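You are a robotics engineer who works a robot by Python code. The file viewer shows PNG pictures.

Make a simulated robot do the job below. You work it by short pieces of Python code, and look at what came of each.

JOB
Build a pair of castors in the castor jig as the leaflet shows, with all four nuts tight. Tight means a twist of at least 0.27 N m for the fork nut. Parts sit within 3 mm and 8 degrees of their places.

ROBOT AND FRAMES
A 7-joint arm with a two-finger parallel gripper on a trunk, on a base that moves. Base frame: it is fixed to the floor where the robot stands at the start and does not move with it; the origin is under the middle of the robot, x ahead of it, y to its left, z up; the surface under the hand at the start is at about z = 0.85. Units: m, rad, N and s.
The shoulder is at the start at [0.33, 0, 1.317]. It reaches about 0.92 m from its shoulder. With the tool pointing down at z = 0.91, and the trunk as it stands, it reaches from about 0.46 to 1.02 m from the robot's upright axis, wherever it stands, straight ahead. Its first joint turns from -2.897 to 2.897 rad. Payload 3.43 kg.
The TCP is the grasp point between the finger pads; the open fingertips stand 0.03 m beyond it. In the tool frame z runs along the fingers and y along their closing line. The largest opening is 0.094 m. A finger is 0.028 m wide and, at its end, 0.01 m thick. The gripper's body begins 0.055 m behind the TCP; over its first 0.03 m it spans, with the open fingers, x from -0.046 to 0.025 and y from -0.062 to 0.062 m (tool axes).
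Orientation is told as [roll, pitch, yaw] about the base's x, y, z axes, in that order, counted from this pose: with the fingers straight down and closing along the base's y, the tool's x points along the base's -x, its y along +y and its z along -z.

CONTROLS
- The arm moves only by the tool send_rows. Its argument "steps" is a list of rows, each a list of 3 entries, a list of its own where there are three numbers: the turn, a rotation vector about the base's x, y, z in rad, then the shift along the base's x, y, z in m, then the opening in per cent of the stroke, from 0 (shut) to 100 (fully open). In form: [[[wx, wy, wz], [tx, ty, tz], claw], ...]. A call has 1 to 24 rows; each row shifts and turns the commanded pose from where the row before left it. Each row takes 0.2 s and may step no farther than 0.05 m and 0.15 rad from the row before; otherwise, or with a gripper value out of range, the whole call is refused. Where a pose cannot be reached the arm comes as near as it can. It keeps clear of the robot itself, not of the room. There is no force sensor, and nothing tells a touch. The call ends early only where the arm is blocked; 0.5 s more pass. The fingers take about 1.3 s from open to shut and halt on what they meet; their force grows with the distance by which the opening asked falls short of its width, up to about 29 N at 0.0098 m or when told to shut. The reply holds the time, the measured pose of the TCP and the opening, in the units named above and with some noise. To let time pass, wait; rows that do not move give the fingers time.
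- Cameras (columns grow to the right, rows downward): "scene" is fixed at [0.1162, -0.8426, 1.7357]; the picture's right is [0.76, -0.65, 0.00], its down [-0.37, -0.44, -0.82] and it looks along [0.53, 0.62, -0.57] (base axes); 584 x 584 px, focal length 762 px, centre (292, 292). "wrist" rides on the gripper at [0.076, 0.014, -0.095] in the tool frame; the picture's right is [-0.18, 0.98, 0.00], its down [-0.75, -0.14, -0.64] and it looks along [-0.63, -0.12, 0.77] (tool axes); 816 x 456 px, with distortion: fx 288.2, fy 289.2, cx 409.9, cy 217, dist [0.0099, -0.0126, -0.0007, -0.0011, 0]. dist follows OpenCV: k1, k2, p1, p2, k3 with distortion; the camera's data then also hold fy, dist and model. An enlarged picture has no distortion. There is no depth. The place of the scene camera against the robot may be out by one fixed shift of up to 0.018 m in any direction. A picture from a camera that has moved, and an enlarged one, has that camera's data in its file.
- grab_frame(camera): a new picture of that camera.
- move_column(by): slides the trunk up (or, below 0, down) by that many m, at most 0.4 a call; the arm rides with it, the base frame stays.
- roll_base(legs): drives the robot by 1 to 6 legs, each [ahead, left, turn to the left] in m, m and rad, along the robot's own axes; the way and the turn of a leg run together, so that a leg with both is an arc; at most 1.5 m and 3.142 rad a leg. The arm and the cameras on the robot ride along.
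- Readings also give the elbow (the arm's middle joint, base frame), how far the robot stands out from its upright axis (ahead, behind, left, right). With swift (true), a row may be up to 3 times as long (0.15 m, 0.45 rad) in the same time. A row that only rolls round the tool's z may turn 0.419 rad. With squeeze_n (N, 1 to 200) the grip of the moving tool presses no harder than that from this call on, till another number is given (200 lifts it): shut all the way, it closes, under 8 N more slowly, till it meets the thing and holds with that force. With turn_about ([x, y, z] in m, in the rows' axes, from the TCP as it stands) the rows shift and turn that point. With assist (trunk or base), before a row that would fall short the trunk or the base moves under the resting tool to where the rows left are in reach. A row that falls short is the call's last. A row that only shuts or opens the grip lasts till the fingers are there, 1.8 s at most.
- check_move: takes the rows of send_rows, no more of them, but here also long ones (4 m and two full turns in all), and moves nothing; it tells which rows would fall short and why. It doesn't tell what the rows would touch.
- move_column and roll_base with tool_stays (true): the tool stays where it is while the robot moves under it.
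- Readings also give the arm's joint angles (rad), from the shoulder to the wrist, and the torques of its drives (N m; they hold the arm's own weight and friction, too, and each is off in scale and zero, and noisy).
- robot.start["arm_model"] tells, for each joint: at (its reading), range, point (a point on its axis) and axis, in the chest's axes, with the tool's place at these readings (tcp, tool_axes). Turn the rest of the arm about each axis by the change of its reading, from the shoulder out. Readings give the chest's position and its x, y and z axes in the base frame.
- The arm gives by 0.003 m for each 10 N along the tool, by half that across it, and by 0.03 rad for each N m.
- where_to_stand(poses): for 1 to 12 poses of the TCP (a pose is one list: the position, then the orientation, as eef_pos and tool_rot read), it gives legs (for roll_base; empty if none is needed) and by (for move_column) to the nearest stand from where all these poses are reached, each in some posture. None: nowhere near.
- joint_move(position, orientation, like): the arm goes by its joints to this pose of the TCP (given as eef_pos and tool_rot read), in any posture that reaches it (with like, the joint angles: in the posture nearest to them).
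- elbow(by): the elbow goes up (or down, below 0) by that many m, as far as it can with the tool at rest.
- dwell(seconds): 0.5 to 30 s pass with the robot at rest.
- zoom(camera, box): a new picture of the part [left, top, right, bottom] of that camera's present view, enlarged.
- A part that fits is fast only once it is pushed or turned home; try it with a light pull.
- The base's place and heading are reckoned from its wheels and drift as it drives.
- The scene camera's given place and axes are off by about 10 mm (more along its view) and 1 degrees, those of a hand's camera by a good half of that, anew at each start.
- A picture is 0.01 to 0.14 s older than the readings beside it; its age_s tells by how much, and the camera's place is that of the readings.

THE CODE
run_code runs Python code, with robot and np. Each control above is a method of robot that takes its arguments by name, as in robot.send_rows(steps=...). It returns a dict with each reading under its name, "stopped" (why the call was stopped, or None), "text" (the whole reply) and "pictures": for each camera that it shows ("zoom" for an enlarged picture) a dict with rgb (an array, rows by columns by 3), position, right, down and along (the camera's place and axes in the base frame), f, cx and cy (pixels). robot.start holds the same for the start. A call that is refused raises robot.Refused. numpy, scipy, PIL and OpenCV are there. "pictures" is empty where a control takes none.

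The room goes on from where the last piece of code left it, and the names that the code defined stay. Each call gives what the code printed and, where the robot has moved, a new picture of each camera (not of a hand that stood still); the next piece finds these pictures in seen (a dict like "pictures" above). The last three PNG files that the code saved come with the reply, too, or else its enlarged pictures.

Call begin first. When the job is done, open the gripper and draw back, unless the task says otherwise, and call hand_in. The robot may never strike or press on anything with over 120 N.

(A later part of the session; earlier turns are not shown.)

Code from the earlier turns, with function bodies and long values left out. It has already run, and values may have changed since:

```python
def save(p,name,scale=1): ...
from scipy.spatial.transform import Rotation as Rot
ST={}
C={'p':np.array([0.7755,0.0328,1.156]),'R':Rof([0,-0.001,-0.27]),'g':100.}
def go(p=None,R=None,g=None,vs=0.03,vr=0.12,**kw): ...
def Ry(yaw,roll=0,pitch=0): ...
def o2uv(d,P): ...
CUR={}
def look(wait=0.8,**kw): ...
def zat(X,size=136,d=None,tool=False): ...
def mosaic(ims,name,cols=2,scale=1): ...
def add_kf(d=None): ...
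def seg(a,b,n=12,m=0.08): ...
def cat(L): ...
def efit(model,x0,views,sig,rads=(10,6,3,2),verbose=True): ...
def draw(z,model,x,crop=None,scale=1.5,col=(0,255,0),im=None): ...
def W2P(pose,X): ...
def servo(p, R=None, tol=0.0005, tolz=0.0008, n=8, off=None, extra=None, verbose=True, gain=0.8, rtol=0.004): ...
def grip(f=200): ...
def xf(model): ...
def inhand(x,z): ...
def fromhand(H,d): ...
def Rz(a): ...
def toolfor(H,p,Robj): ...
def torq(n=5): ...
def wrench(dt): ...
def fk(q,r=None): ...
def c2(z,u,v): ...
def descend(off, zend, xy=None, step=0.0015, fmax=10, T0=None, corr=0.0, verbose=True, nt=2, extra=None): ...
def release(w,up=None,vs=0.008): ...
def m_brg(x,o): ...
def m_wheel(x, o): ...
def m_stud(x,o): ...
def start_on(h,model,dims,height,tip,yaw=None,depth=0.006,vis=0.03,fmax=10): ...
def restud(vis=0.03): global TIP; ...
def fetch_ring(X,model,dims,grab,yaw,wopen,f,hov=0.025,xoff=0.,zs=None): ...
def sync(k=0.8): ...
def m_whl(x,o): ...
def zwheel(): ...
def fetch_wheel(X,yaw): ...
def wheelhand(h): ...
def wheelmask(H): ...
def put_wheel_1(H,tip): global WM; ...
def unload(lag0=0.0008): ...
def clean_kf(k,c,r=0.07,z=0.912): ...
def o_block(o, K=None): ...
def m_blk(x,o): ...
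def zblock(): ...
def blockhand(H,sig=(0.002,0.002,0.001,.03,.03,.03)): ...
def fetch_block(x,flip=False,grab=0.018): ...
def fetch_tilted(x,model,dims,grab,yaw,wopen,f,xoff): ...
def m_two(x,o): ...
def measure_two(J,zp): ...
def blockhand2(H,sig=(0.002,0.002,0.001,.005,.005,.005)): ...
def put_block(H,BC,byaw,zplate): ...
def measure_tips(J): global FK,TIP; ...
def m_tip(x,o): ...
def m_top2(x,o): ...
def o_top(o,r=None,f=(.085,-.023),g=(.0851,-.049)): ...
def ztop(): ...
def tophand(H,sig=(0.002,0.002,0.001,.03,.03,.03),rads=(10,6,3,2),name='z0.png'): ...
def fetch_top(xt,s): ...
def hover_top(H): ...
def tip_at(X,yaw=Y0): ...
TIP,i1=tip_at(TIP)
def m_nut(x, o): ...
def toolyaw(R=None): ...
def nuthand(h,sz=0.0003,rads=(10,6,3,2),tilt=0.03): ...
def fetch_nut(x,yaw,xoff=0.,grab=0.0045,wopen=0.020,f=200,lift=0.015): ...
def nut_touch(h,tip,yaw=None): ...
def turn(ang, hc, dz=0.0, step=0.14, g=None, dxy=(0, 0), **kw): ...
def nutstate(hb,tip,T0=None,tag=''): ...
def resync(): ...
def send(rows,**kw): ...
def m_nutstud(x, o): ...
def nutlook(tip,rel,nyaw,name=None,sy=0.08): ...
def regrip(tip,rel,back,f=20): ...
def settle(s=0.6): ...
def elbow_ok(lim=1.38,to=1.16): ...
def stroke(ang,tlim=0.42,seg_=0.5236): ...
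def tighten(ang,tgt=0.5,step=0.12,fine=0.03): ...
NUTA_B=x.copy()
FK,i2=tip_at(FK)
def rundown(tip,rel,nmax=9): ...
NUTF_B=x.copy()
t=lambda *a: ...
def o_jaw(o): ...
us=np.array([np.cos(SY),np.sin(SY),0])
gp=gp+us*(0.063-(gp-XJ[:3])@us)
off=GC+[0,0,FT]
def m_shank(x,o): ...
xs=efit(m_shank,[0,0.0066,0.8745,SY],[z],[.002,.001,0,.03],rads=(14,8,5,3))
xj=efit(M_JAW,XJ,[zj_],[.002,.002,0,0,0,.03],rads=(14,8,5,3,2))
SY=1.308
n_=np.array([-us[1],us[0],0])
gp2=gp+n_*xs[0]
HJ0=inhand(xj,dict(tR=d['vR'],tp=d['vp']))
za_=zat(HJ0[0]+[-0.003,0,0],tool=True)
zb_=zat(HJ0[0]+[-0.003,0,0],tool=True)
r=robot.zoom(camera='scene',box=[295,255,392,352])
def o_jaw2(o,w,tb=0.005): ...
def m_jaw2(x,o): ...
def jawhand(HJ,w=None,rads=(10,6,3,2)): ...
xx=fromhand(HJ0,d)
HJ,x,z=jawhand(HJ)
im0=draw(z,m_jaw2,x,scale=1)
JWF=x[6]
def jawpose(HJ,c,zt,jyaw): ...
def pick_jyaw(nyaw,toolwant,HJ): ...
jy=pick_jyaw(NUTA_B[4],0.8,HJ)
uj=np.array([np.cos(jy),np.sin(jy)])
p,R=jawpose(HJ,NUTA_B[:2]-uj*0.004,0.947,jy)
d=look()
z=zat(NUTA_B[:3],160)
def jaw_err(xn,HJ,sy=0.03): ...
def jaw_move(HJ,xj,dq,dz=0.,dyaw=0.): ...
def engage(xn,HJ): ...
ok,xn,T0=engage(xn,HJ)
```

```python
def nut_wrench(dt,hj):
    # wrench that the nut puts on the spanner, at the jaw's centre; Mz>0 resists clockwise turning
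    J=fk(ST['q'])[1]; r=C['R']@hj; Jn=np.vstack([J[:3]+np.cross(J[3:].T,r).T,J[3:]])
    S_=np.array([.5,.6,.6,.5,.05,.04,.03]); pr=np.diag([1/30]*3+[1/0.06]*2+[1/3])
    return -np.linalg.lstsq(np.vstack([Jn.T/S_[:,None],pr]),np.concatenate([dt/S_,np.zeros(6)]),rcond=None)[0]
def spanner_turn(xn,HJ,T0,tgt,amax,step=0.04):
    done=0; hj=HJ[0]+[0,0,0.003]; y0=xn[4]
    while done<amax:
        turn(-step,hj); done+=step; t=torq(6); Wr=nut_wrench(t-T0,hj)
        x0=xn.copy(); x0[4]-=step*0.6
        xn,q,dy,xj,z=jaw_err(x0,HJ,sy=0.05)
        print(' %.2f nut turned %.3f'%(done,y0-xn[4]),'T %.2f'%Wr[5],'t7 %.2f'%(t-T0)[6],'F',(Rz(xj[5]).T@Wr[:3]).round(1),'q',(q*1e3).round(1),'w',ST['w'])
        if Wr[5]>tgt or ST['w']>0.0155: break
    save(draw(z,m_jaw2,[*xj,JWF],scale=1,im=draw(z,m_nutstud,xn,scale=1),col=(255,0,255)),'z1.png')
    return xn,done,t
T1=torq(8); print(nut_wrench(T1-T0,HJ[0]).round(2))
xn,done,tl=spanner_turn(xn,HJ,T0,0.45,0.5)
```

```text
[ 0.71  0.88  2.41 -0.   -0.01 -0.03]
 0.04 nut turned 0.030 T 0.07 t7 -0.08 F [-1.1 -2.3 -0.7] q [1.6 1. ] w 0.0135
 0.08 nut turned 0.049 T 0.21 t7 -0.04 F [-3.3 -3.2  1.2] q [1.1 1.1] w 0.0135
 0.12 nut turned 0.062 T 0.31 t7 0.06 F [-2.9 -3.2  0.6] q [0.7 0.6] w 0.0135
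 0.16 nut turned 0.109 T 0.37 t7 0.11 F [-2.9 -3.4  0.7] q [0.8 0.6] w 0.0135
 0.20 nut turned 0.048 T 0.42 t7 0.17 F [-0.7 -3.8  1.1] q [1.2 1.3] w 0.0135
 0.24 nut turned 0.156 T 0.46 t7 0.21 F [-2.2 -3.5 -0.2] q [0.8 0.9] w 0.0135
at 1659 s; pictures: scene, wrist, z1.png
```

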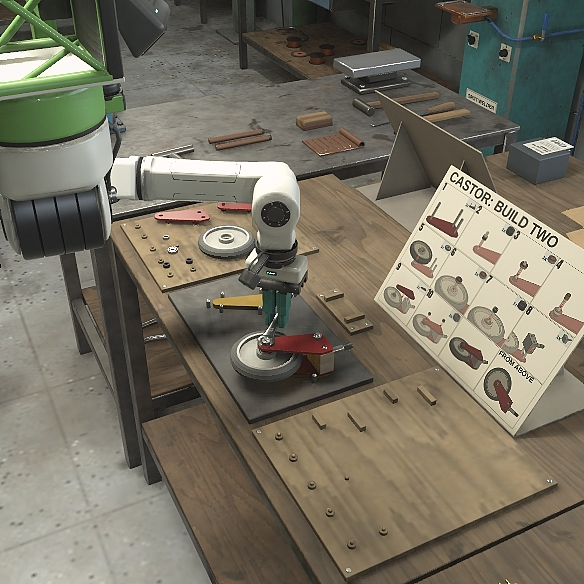

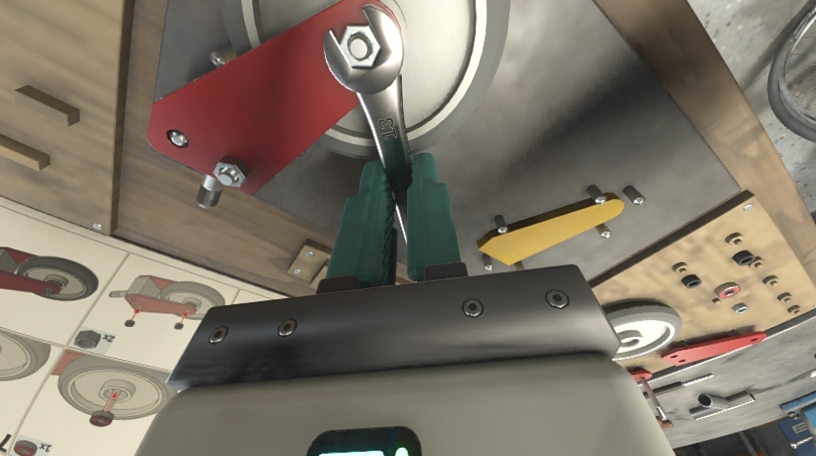

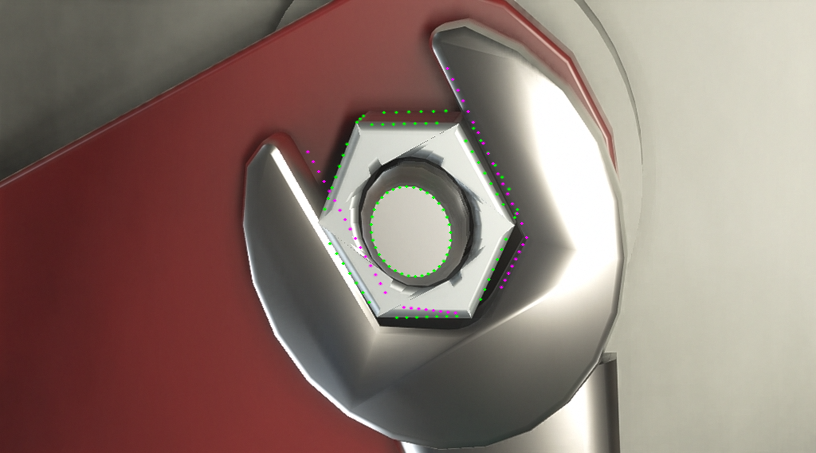

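```python
def confirm(xn,HJ):
    hj=HJ[0]+[0,0,0.003]; tl=torq(16); out=[]
    for i in range(4):
        turn(0.03,hj); tu=torq(10); Wr=nut_wrench(tl-tu,hj); out.append(Wr[5]); print('  backed %.2f'%(0.03*(i+1)),'loaded minus now: T %.2f'%Wr[5],'t7 %.2f'%(tl-tu)[6],'F',Wr[:3].round(1))
    return out
xn,done,tl=spanner_turn(xn,HJ,T0,0.50,0.08)
out=confirm(xn,HJ)
xn,q,dy,xj,z=jaw_err(xn,HJ); print(xn,q,dy)
```

```text
0.04 nut turned 0.048 T 0.47 t7 0.21 F [-1.4 -3.8 -0.3] q [0.8 0.9] w 0.0135
 0.08 nut turned 0.109 T 0.48 t7 0.27 F [-1.  -3.  -0.6] q [0.8 1. ] w 0.0135
  backed 0.03 loaded minus now: T 0.35 t7 0.24 F [-2.   0.8 -0.1]
  backed 0.06 loaded minus now: T 0.48 t7 0.24 F [-2.2  3.1  0.4]
  backed 0.09 loaded minus now: T 0.47 t7 0.24 F [-2.3  2.8 -0.9]
  backed 0.12 loaded minus now: T 0.49 t7 0.22 F [-2.2  3.6 -0.6]
[ 0.7576 -0.0515  0.9375 -0.0031 -0.2598] [-0.      0.0007] -0.050351665472106455
at 1698 s; pictures: scene, wrist, z1.png
```

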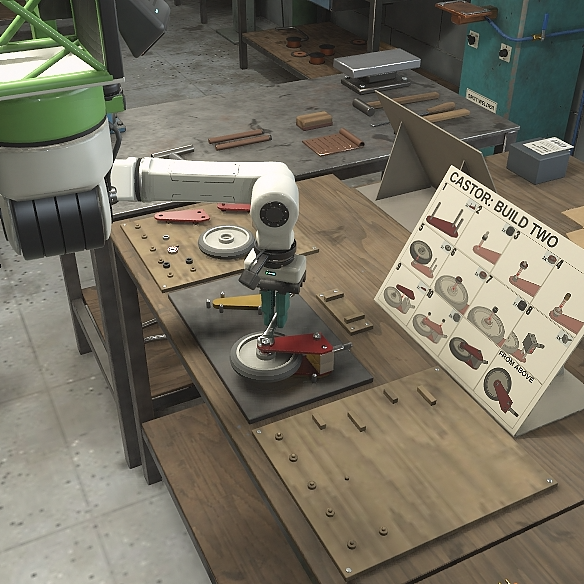

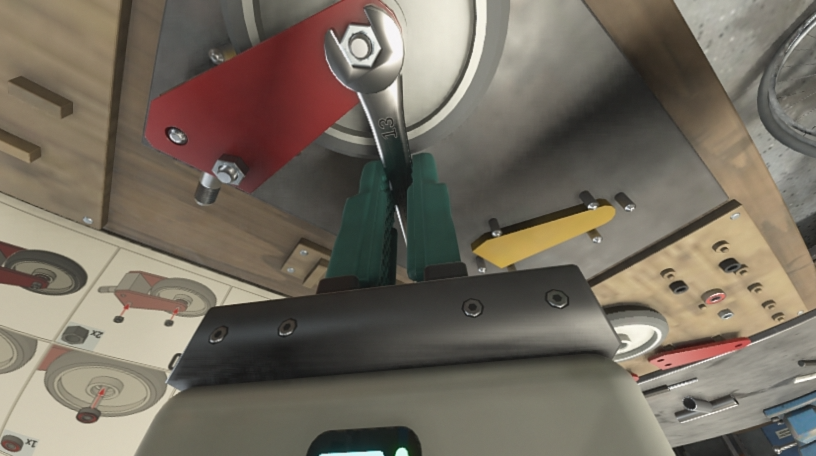

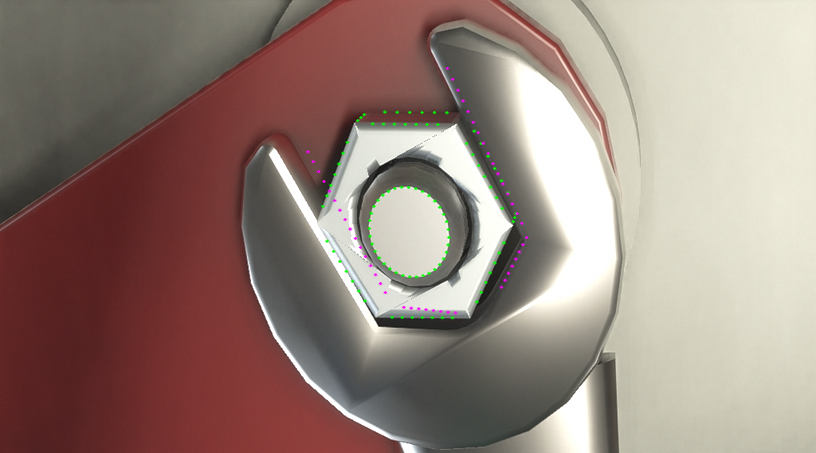

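```python
def disengage(xn,HJ,up=0.975):
    xn,q,dy,xj,z=jaw_err(xn,HJ); turn(dy,HJ[0]); xj[5]+=dy
    v=Rz(xj[5])@[-0.017,0,0]; go(C['p']+v+[0,0,0.0005],vs=0.002); go([C['p'][0],C['p'][1],up],vs=0.008); return xn
def to_nut(xn,HJ,want):
    jy=pick_jyaw(xn[4],want,HJ); uj=np.array([np.cos(jy),np.sin(jy)])
    p,R=jawpose(HJ,xn[:2]-uj*0.004,xn[2]+0.0095,jy); print('tool',p,toolyaw(R))
    go([p[0],p[1],C['p'][2]],R,vs=0.02); go(p,vs=0.005); d=look(); sync(0.5); add_kf(); clean_kf(d,TIP); clean_kf(d,FK,0.05,0.92); clean_kf(d,(FK+TIP)/2,0.04,0.927); drop_tool(d)
    HJ,x,z=jawhand(HJ,JWF); im0=draw(z,m_jaw2,x,scale=1)
    z=zat(xn[:3],160); xn=efit(m_nutstud,xn,[z],[.0015,.0015,0,.0003,.1],rads=(14,10,6,3,2))
    mosaic([im0,draw(z,m_nutstud,xn,scale=1)],'z0.png'); return xn,HJ
def drop_tool(k):
    uv=o2uv(k,k['P']); keep=~((uv[:,0]>305)&(uv[:,0]<440))
    for n in ('X','P','sz'): k[n]=k[n][keep]
NUTA_B=disengage(xn,HJ)
xn,HJ=to_nut(NUTF_B,HJ,1.3)
ok,xn,T0=engage(xn,HJ); print(ok)
```

```text
tool [ 0.8386 -0.0293  0.9633] 1.4447480283844023
loc n 57 med 1.85 v-cmd [-0.42  0.04  1.33] [ 0.3  3.1 -7.4] sd [0.51 0.37 0.57]
245 of 260
217 of 245
217 of 217
fit [  830.99   -92.72   948.34    -1.95     2.76 -1428.29     6.5 ] [(47, 48, 0.51)]
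 jaw in hand [63.91 -1.42 16.18] dir 0.276
fit [  832.51   -97.49   937.5     -3.67 -1409.11] [(78, 96, 0.25)]
 pre [15.61 -0.23] dyaw 0.006 dz 2.48
 pre [15.    0.03] dyaw 0.004 dz 0.18
 in [13.54  0.16] dyaw 0.000 dz 0.49 F [-0.2 -0.4  2. ]
 in [12.12  0.17] dyaw 0.000 dz 0.32 F [-0.4 -0.8  1.5]
 in [10.69  0.13] dyaw -0.000 dz 0.19 F [ 0.1 -1.7  1.7]
 in [8.6  0.16] dyaw 0.001 dz -0.27 F [-0.6  0.4  0.7]
 in [7.95 0.03] dyaw 0.004 dz -0.52 F [-1.  -3.6  2.5]
 in [6.17 0.05] dyaw -0.002 dz -0.43 F [-1.9 -1.2  2.3]
 in [4.78 0.04] dyaw -0.002 dz -0.52 F [-0.9 -0.8  1.4]
 in [3.38 0.05] dyaw 0.002 dz -0.27 F [-0.2 -0.9 -0.5]
 in [1.39 0.07] dyaw 0.005 dz -0.05 F [-0.9 -2.4  0.4]
 in [0.72 0.08] dyaw 0.004 dz 0.27 F [-2.1 -1.4 -0.6]
True
at 1738 s; pictures: scene, wrist, z0.png, z1.png
```

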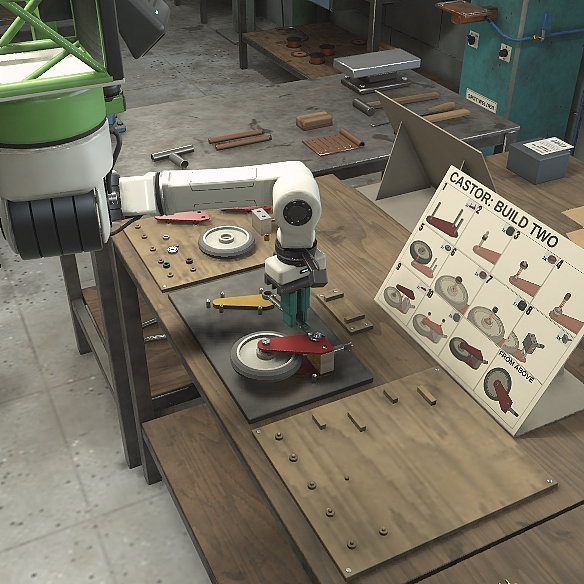

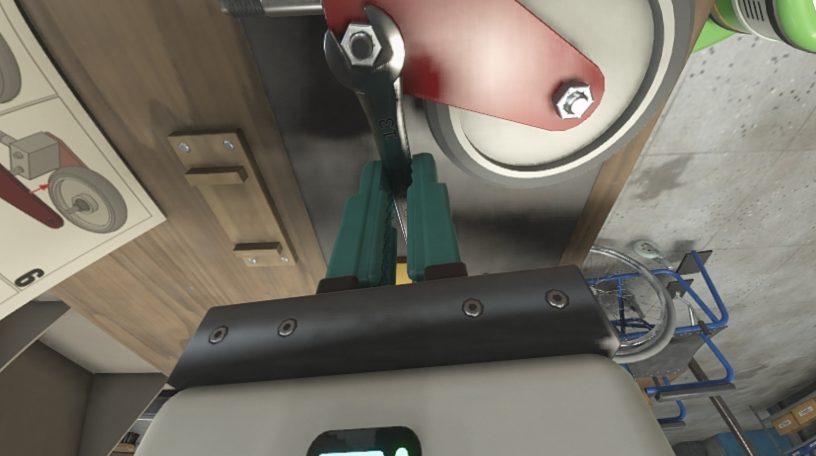

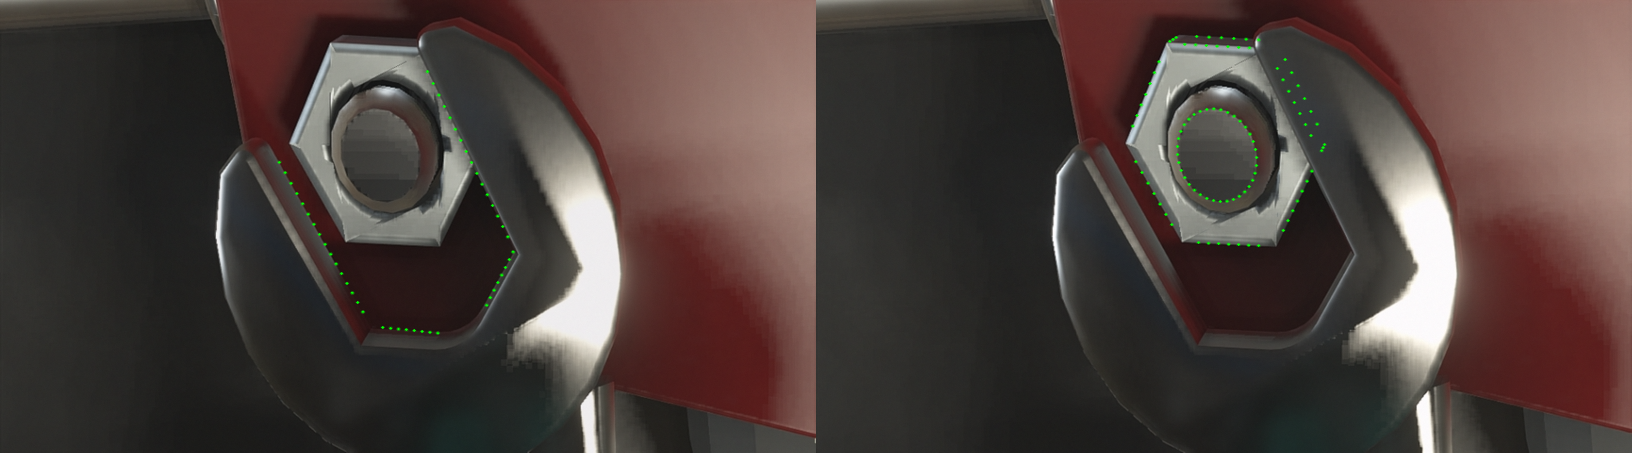

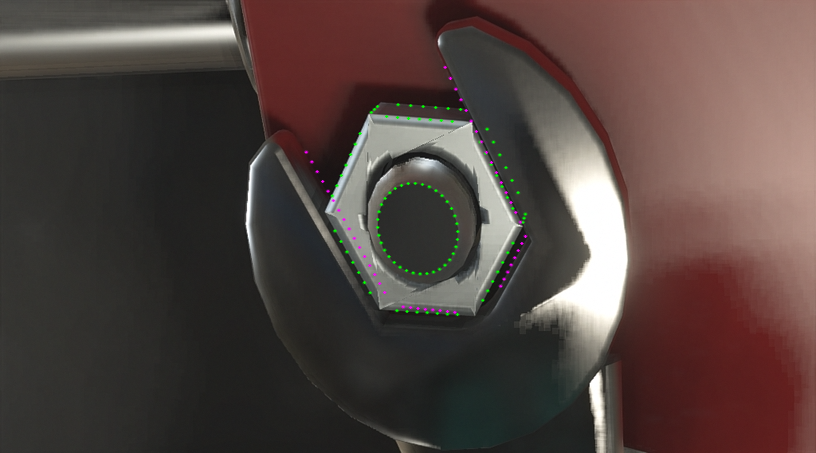

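```python
xn,done,tl=spanner_turn(xn,HJ,T0,0.5,1.0,step=0.05)
```

```text
0.05 nut turned 0.001 T 0.05 t7 -0.01 F [-1.7 -0.6  0.6] q [0.7 0.2] w 0.0135
 0.10 nut turned 0.033 T 0.31 t7 0.15 F [-2.  -2.1 -1.2] q [0.7 0.3] w 0.0135
 0.15 nut turned 0.078 T 0.30 t7 0.06 F [-2.7 -3.2 -1.4] q [0.7 0.3] w 0.0135
 0.20 nut turned 0.123 T 0.33 t7 0.09 F [-0.8 -3.7 -1.8] q [0.7 0.4] w 0.0135
 0.25 nut turned 0.175 T 0.37 t7 0.19 F [ 1.  -3.3 -2.7] q [0.7 0.4] w 0.0135
 0.30 nut turned 0.227 T 0.41 t7 0.12 F [-0.7 -4.5 -2.2] q [0.8 0.3] w 0.0135
 0.35 nut turned 0.278 T 0.37 t7 0.08 F [-0.2 -4.7 -2.8] q [0.8 0.4] w 0.0135
 0.40 nut turned 0.327 T 0.37 t7 0.17 F [-0.2 -3.1 -2.3] q [0.8 0.4] w 0.0135
 0.45 nut turned 0.371 T 0.34 t7 0.23 F [-1.1 -1.4 -2.4] q [0.8 0.6] w 0.0135
 0.50 nut turned 0.427 T 0.41 t7 0.21 F [-0.2 -3.2 -1.1] q [0.8 0.6] w 0.0135
 0.55 nut turned 0.475 T 0.38 t7 0.10 F [-0.3 -4.5 -2.4] q [0.8 0.5] w 0.0135
 0.60 nut turned 0.526 T 0.42 t7 0.13 F [-1.9 -4.3 -2.5] q [0.8 0.6] w 0.0135
 0.65 nut turned 0.573 T 0.40 t7 0.14 F [-0.4 -4.2 -1.2] q [0.8 0.6] w 0.0135
 0.70 nut turned 0.623 T 0.40 t7 0.14 F [-1.4 -3.8 -1.5] q [0.8 0.5] w 0.0135
 0.75 nut turned 0.668 T 0.46 t7 0.17 F [-0.7 -4.5 -3.2] q [0.8 0.6] w 0.0135
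 0.80 nut turned 0.728 T 0.44 t7 0.20 F [-0.6 -3.9 -1.6] q [0.8 0.5] w 0.0135
 0.85 nut turned 0.779 T 0.46 t7 0.17 F [-0.1 -4.6 -1.3] q [0.8 0.5] w 0.0135
 0.90 nut turned 0.828 T 0.40 t7 0.21 F [ 1.2 -3.5 -3.6] q [0.8 0.7] w 0.0135
 0.95 nut turned 0.871 T 0.43 t7 0.22 F [ 0.8 -3.6 -3.4] q [0.8 0.9] w 0.0135
 1.00 nut turned 0.917 T 0.43 t7 0.21 F [-0.  -3.6 -3.3] q [0.8 0.9] w 0.0135
at 1820 s; pictures: scene, wrist, z1.png
```

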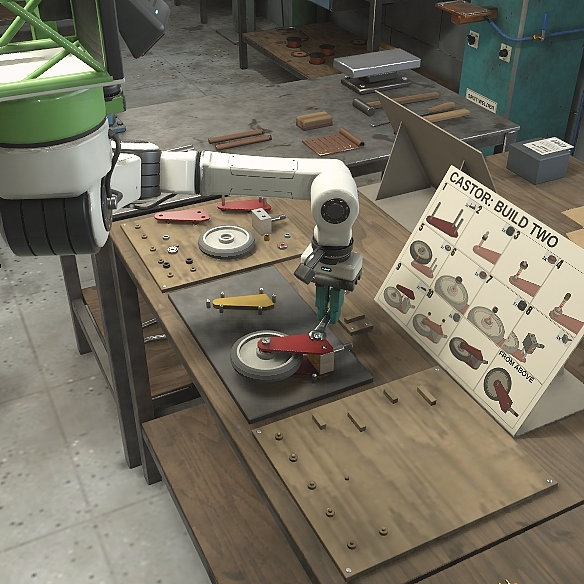

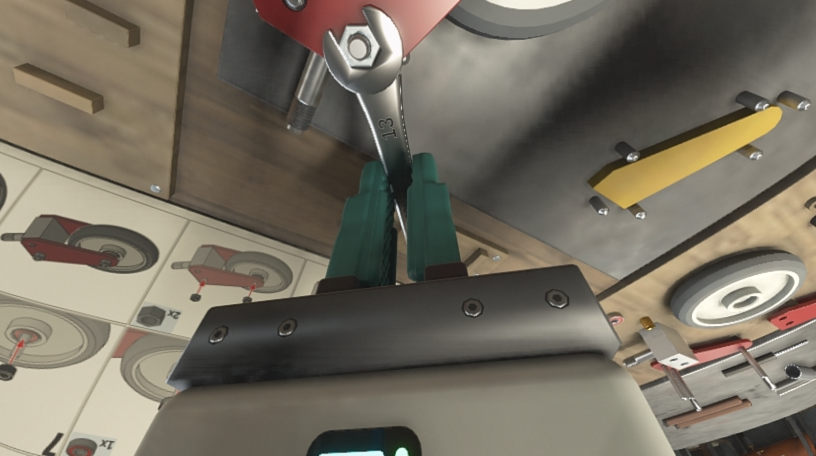

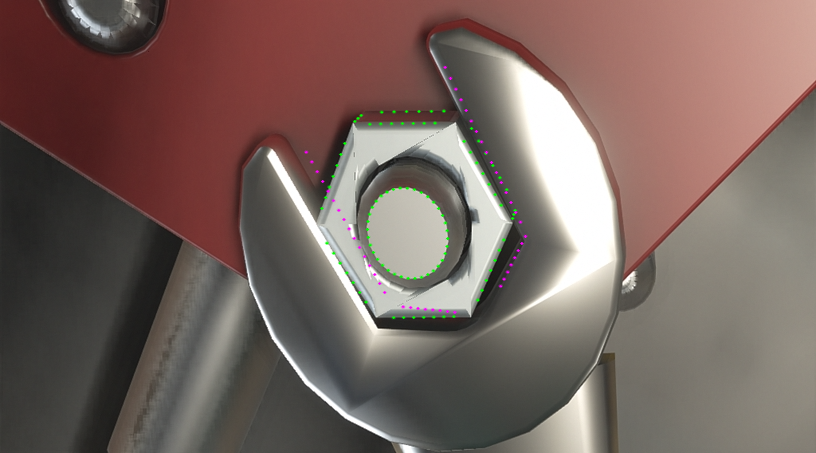

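```python
def confirm(xn,HJ,n=3):
    hj=HJ[0]+[0,0,0.003]; tl=torq(16); out=[]
    for i in range(n):
        turn(0.03,hj); tu=torq(10); Wr=nut_wrench(tl-tu,hj); out.append(Wr[5]); print('  backed %.2f'%(0.03*(i+1)),'loaded minus now: T %.2f'%Wr[5],'t7 %.2f'%(tl-tu)[6],'F',Wr[:3].round(1))
    return out
out=confirm(xn,HJ)
NUTF_B=disengage(xn,HJ,0.985); print(NUTF_B)
def inspect(X,xn,yaw):
    R=Ry(yaw); go(np.array([X[0],X[1],0.985])+R@[0.03,0.035,0]*[1,1,0],R); d=look(); z=zat(X)
    x=efit(m_nutstud,xn,[z],[.0015,.0015,0,.0007,.1],rads=(14,10,6,3,2)); return x,draw(z,m_nutstud,x,scale=1.5,crop=500)
xa,i1=inspect(TIP,NUTA_B,0.8); xf_,i2=inspect(FK,NUTF_B,0.8)
r=robot.zoom(camera='scene',box=[245,305,342,402]); mosaic([i1,i2,r['pictures']['zoom']],'z1.png',3)
```

```text
backed 0.03 loaded minus now: T 0.41 t7 0.28 F [-1.7  1.4 -0.6]
  backed 0.06 loaded minus now: T 0.38 t7 0.17 F [-2.9  2.1 -0.5]
  backed 0.09 loaded minus now: T 0.40 t7 0.14 F [-1.7  3.8  0.4]
[ 0.8335 -0.0973  0.9375 -0.0037 -2.3253]
loc n 81 med 1.15 v-cmd [0.23 0.1  0.36] [-0.  -1.6 -7.3] sd [0.36 0.33 0.44]
fit [ 761.03  -52.23  937.5    -2.53 -319.96] [(9, 102, 0.39)]
loc n 103 med 0.88 v-cmd [-0.14 -0.17  0.11] [ 0.2 -2.  -7.4] sd [0.25 0.24 0.15]
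fit [  835.33   -98.08   937.5     -3.38 -2331.36] [(9, 102, 0.14)]
at 1854 s; pictures: scene, wrist, z1.png
```

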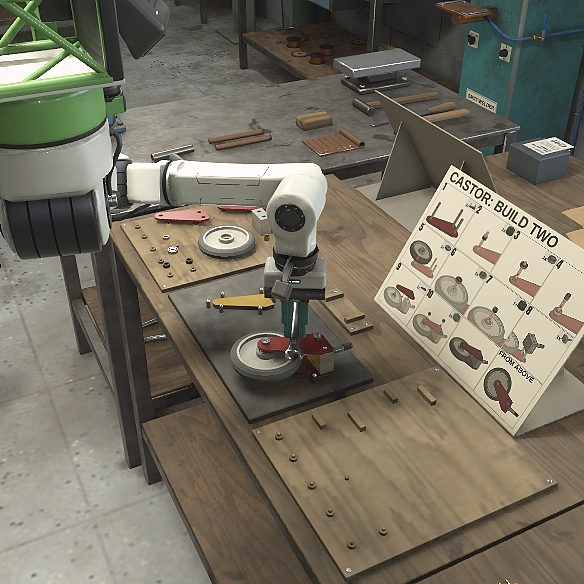

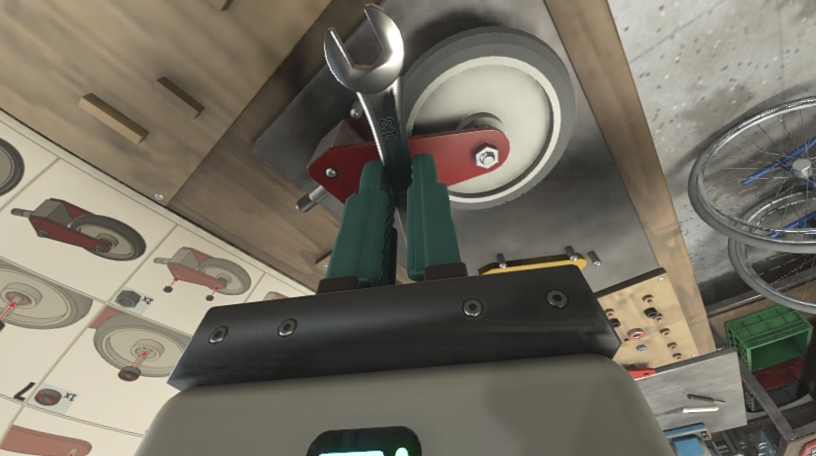

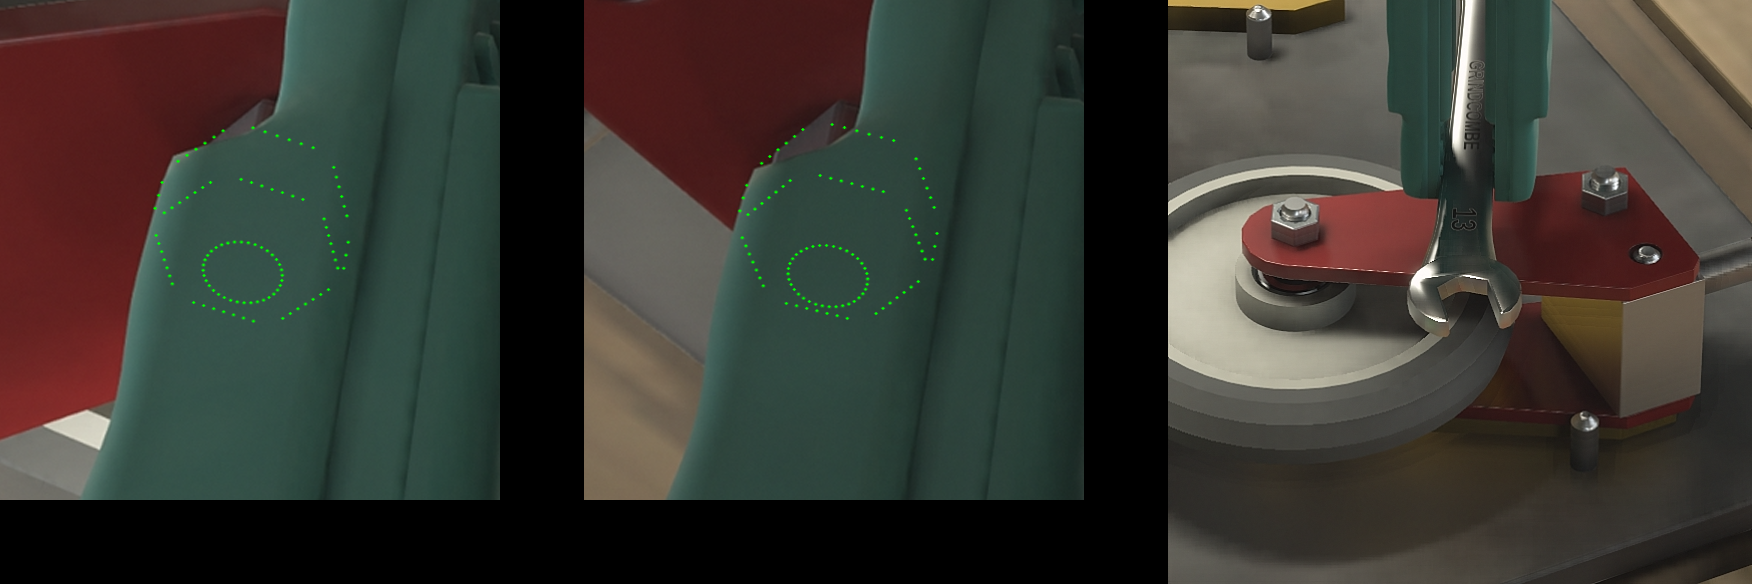

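```python
def inspect(X,xn,yaw):
    R=Ry(yaw); go(np.array([X[0],X[1],0.985])+R@[0.0,0.045,0]*[1,1,0],R); d=look(); z=zat(X)
    x=efit(m_nutstud,xn,[z],[.0015,.0015,0,.0007,.1],rads=(14,10,6,3,2)); return x,draw(z,m_nutstud,x,scale=1.5,crop=400)
xa,i1=inspect(TIP,NUTA_B,0.8); xf_,i2=inspect(FK,NUTF_B,0.8); mosaic([i1,i2],'z2.png')
xn,HJ=to_nut(xf_,HJ,1.4)
ok,xn,T0=engage(xn,HJ); print(ok)
if ok: xn,done,tl=spanner_turn(xn,HJ,T0,0.55,1.0,step=0.06)
```

```text
loc n 81 med 1.14 v-cmd [0.1  0.75 0.83] [-0.1 -1.1 -7. ] sd [0.35 0.37 0.41]
fit [ 758.21  -51.44  937.5    -3.21 -240.83] [(94, 102, 0.25)]
loc n 135 med 1.02 v-cmd [1.64 0.99 0.87] [ 0.3 -2.6 -6.9] sd [0.25 0.25 0.13]
fit [  832.86   -97.19   937.5     -3.86 -2332.97] [(97, 102, 0.35)]
tool [ 0.8298 -0.0295  0.9633] 1.57989588819061
loc n 181 med 0.47 v-cmd [-1.11  0.98  1.37] [-0.6 -1.6 -8. ] sd [0.14 0.09 0.05]
241 of 260
215 of 241
215 of 215
fit [  830.25   -92.37   948.41     0.52    -1.8  -1297.79     6.5 ] [(45, 48, 0.49)]
 jaw in hand [63.88 -1.53 16.18] dir 0.272
fit [  832.26   -97.14   937.5     -3.51 -2326.76] [(73, 96, 0.48)]
 pre [14.2  -0.38] dyaw -0.042 dz 5.64
 pre [15.23 -0.64] dyaw 0.029 dz -1.51
 pre [15.97  0.49] dyaw 0.015 dz -1.33
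 pre [15.27  0.02] dyaw -0.007 dz -0.17
 in [14.69 -0.52] dyaw -0.006 dz -0.16 F [-0.8  0.4 -1.5]
 in [12.17  0.1 ] dyaw 0.008 dz -0.32 F [ 1.7 -0.2 -1.2]
 in [10.79  0.07] dyaw 0.006 dz -0.47 F [-0.1 -0.3 -0.7]
 in [9.39 0.12] dyaw 0.002 dz 0.16 F [0.7 0.6 0.4]
 in [7.47 0.06] dyaw 0.007 dz -0.24 F [ 0.2 -1.3  0.3]
 in [6.72 0.02] dyaw 0.008 dz -0.04 F [ 0.2 -1.7 -0.9]
 in [4.8 0. ] dyaw 0.007 dz -0.35 F [0.1 0.4 0.4]
 in [3.42 0.03] dyaw 0.003 dz 0.16 F [ 0.7  1.5 -0.4]
 in [ 0.96 -0.  ] dyaw 0.010 dz -0.11 F [2.3 0.6 0. ]
 in [ 0.75 -0.03] dyaw 0.012 dz -0.11 F [-0.9 -2.7 -1.2]
True
 0.06 nut turned 0.003 T 0.18 t7 0.05 F [-1.5 -1.8  0.9] q [0.9 0.3] w 0.0135
 0.12 nut turned 0.035 T 0.33 t7 0.06 F [-2.  -3.9 -0.9] q [0.9 0.6] w 0.0135
 0.18 nut turned 0.079 T 0.39 t7 0.14 F [-1.4 -3.7  0.8] q [0.9 0.8] w 0.0135
 0.24 nut turned 0.137 T 0.46 t7 0.17 F [-0.6 -4.6 -0.7] q [0.9 0.7] w 0.0135
 0.30 nut turned 0.185 T 0.44 t7 0.21 F [-1.9 -3.1  0.4] q [0.9 0.9] w 0.0135
 0.36 nut turned 0.258 T 0.44 t7 0.08 F [-1.  -5.6  0.9] q [0.9 0.7] w 0.0135
 0.42 nut turned 0.296 T 0.54 t7 0.15 F [-3.  -5.5  0.5] q [0.9 0.8] w 0.0135
 0.48 nut turned 0.375 T 0.48 t7 0.19 F [ 0.9 -4.9 -0.6] q [0.9 0.7] w 0.0135
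 0.54 nut turned 0.384 T 0.53 t7 0.30 F [ 0.5 -3.9 -1.9] q [0.6 1.5] w 0.0136
 0.60 nut turned 0.468 T 0.75 t7 0.39 F [ 0.5 -5.9 -2.6] q [1.  1.1] w 0.0136
at 1938 s; pictures: scene, wrist, z2.png, z0.png, z1.png
```

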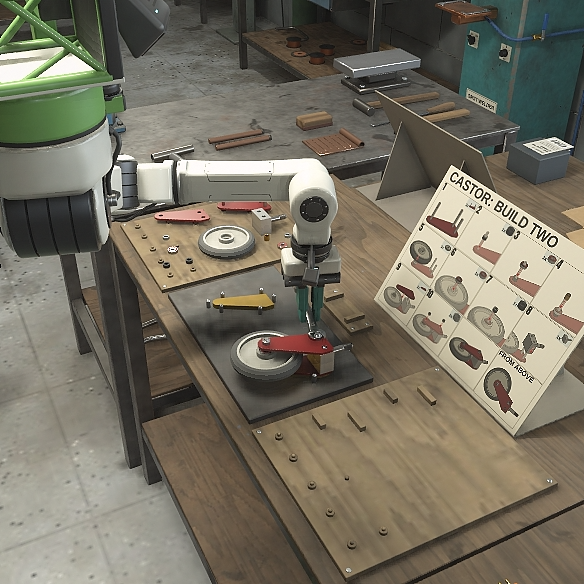

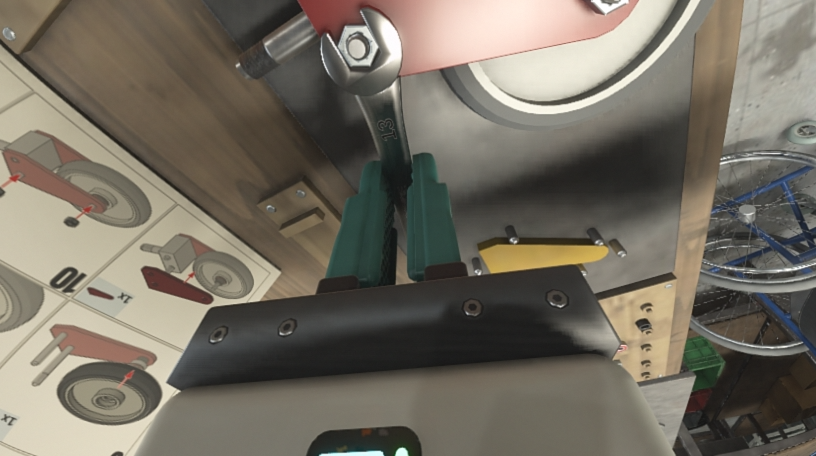

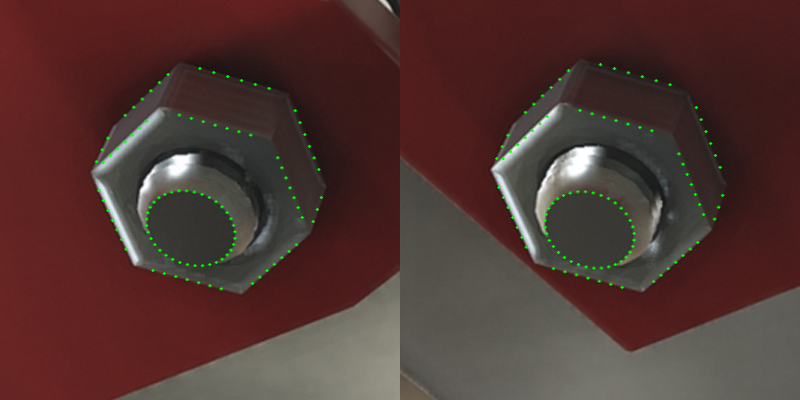

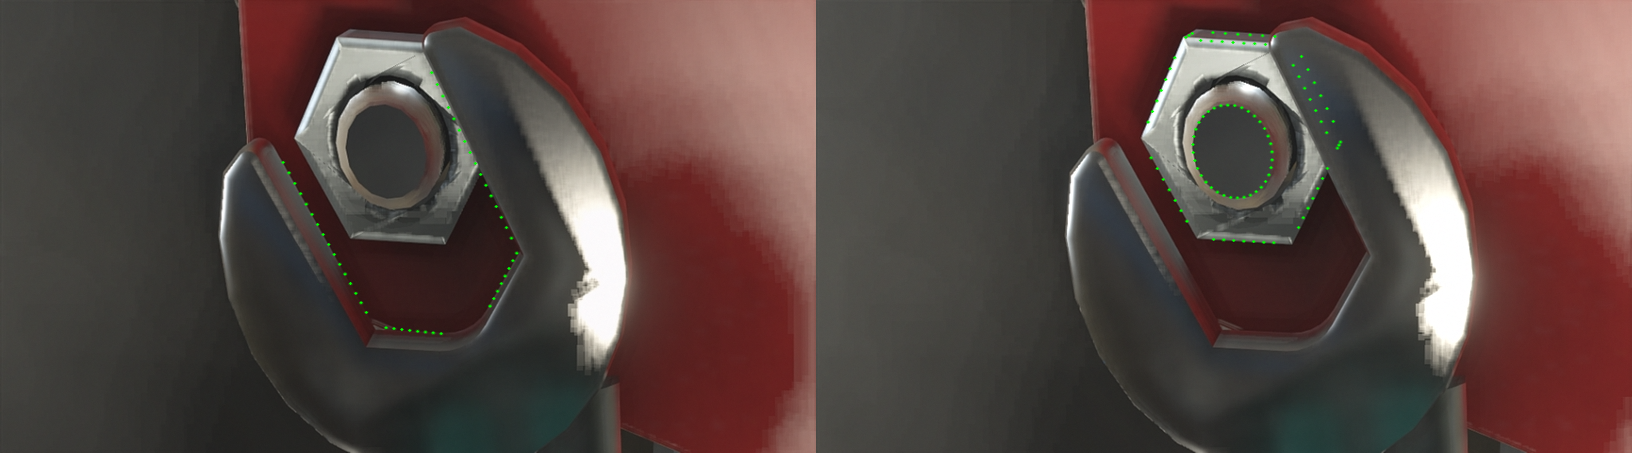

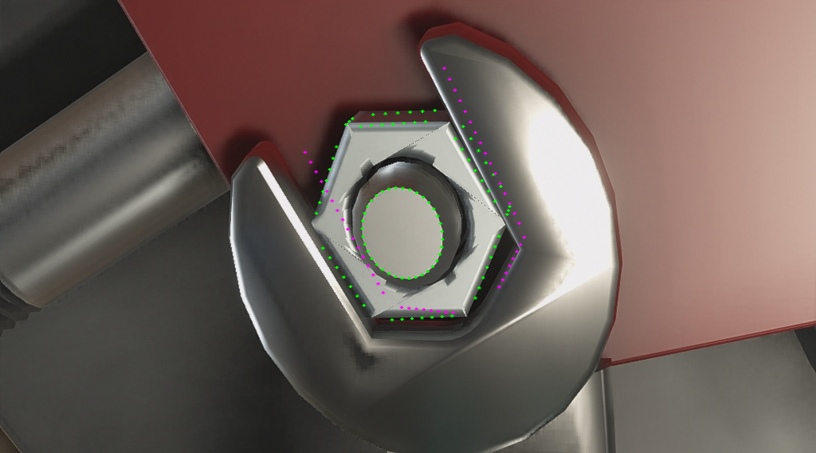

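```python
import inspect as _insp
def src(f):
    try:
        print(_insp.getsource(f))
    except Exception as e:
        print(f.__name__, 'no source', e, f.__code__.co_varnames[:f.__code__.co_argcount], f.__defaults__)
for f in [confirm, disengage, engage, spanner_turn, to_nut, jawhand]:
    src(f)
print(C, xn, HJ)
```

```text
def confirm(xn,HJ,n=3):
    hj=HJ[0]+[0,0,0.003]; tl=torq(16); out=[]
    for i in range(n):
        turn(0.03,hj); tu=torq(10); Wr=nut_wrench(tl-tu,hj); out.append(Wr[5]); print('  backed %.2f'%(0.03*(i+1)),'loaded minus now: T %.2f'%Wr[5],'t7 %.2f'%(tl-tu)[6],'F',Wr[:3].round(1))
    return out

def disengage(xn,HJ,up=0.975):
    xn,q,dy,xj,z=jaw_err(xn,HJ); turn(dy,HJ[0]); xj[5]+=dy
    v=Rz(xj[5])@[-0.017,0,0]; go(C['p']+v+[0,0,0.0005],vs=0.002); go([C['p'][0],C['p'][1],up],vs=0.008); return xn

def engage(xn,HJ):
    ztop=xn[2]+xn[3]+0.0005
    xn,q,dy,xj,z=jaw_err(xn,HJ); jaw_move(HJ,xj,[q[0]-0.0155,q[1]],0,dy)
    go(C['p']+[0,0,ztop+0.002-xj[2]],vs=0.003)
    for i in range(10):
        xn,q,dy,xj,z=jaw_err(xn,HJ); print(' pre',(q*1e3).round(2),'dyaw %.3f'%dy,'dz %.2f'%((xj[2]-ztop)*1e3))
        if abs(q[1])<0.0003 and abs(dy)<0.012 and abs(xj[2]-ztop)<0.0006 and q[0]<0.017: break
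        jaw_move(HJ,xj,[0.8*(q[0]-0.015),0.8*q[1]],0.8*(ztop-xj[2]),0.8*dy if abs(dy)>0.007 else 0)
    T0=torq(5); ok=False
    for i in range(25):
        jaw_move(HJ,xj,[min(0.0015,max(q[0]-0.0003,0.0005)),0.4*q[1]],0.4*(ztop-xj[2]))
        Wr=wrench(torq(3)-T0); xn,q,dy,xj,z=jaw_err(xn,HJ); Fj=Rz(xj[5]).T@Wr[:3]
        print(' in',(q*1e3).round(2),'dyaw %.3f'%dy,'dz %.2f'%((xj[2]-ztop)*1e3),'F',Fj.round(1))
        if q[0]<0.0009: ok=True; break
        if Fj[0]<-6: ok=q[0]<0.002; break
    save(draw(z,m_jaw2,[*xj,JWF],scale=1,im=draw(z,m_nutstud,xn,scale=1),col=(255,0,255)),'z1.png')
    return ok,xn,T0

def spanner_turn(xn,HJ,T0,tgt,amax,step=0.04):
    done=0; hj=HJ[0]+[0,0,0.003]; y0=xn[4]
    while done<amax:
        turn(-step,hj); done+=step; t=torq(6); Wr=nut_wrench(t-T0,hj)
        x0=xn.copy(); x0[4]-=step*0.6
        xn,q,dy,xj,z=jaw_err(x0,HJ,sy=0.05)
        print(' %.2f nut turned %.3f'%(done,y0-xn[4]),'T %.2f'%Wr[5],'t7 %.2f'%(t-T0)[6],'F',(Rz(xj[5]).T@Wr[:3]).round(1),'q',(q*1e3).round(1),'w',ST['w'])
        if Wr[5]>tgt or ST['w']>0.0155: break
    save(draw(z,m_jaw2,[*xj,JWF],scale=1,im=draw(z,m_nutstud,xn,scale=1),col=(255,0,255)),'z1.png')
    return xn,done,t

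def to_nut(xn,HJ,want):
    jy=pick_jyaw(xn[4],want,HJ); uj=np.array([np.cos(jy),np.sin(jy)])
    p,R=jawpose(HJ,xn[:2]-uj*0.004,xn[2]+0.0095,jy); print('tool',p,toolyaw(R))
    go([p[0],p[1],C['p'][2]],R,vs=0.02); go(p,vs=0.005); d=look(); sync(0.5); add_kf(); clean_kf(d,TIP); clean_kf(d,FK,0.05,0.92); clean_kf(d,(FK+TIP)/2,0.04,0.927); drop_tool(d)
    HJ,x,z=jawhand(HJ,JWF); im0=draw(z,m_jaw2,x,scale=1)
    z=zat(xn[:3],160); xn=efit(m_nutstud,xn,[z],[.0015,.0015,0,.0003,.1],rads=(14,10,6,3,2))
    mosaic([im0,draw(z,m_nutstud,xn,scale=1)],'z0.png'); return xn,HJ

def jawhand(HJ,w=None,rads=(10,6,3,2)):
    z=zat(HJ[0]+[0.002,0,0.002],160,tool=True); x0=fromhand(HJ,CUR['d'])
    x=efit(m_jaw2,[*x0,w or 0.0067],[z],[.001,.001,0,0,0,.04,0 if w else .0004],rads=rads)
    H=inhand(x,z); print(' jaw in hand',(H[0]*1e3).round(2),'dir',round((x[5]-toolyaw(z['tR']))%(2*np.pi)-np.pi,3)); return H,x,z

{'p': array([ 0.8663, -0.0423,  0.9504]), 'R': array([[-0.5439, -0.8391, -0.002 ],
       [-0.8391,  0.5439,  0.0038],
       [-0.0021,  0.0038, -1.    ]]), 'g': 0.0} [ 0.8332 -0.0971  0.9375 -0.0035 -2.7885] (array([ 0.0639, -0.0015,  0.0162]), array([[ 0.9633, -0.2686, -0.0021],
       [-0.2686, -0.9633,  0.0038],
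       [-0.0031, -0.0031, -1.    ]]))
at 1938 s; pictures: none, as the robot has not moved
```

```python
out=confirm(xn,HJ)
d=look()
HJ2,x,z=jawhand(HJ,JWF)
im0=draw(z,m_jaw2,x,scale=1)
z=zat(xn[:3],160); xn2=efit(m_nutstud,xn,[z],[.001,.001,0,.0003,.1],rads=(10,6,3,2))
print(xn,xn2, ST['w'])
mosaic([im0,draw(z,m_nutstud,xn2,scale=1)],'z0.png')
```

```text
backed 0.03 loaded minus now: T 0.40 t7 0.18 F [-2.2  3.   0.4]
  backed 0.06 loaded minus now: T 0.71 t7 0.48 F [-2.7  2.5  0.6]
  backed 0.09 loaded minus now: T 0.76 t7 0.46 F [-4.   2.4 -0.6]
loc n 107 med 1.15 v-cmd [ 0.82 -0.3   0.15] [ 0.6  3.1 -5.5] sd [0.24 0.23 0.26]
fit [  833.58   -96.54   934.31    -2.32     2.78 -1816.09     6.5 ] [(35, 48, 0.66)]
 jaw in hand [63.53 -1.7  16.18] dir 0.245
fit [  833.1    -97.72   937.5     -3.32 -2752.65] [(79, 96, 0.51)]
[ 0.8332 -0.0971  0.9375 -0.0035 -2.7885] [ 0.8331 -0.0977  0.9375 -0.0033 -2.7526] 0.0135
at 1964 s; pictures: scene, wrist, z0.png
```

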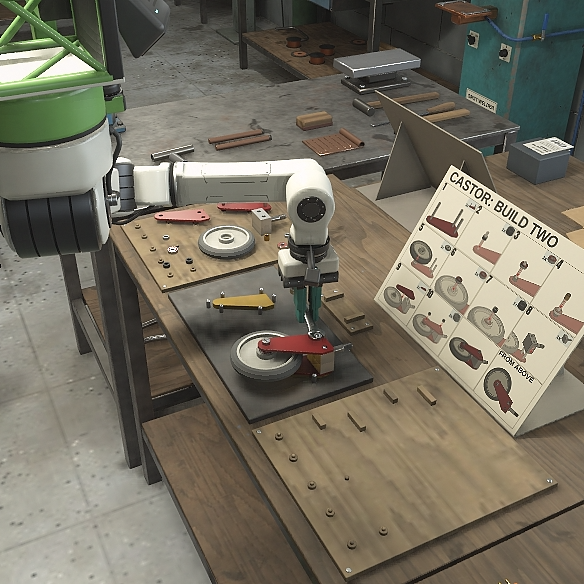

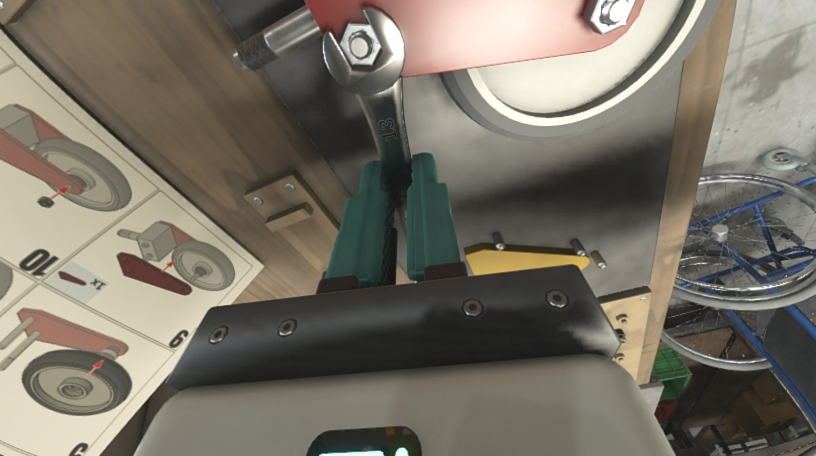

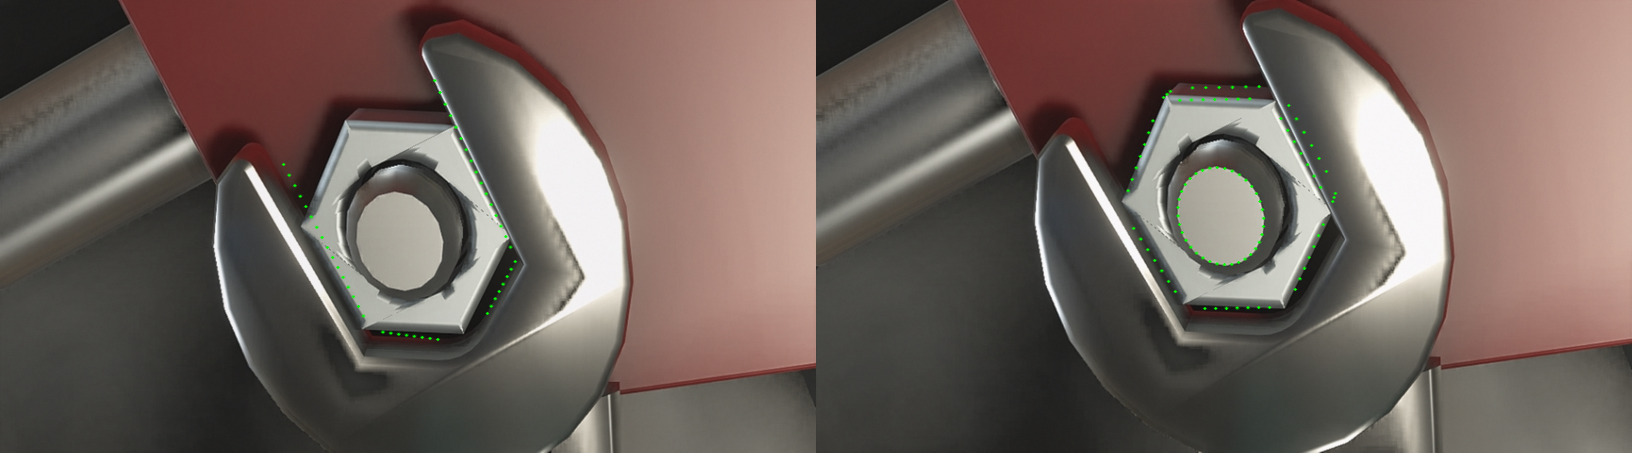

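```python
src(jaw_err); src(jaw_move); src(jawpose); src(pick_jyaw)
NUTF_B=disengage(xn2,HJ,0.985)
d=look()
HJ2,x,z=jawhand(HJ,JWF)
im0=draw(z,m_jaw2,x,scale=1)
z=zat(NUTF_B[:3],160); xn3=efit(m_nutstud,NUTF_B,[z],[.001,.001,0,.0003,.1],rads=(10,6,3,2))
print(NUTF_B,xn3, ST['w'])
mosaic([im0,draw(z,m_nutstud,xn3,scale=1)],'z0.png')
```

```text
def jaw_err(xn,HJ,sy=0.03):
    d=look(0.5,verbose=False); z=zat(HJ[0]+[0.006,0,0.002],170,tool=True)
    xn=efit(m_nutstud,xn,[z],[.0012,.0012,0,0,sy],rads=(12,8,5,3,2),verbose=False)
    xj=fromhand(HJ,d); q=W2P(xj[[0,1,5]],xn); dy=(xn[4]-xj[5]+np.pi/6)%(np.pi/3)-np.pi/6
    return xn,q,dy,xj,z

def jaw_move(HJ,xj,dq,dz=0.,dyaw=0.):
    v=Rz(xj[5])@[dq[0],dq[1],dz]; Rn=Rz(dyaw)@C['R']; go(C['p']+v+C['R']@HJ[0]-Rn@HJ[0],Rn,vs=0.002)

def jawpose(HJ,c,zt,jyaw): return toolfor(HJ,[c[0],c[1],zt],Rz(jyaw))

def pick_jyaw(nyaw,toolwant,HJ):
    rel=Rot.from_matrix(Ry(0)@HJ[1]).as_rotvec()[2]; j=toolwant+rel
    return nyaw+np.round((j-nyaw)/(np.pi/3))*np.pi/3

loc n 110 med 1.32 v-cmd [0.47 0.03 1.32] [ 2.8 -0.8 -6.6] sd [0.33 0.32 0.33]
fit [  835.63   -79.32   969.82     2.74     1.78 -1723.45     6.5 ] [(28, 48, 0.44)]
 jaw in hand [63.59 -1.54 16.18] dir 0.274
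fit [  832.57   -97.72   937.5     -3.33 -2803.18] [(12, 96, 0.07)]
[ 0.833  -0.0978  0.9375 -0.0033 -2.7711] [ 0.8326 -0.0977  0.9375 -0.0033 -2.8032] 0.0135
at 1969 s; pictures: scene, wrist, z0.png
```

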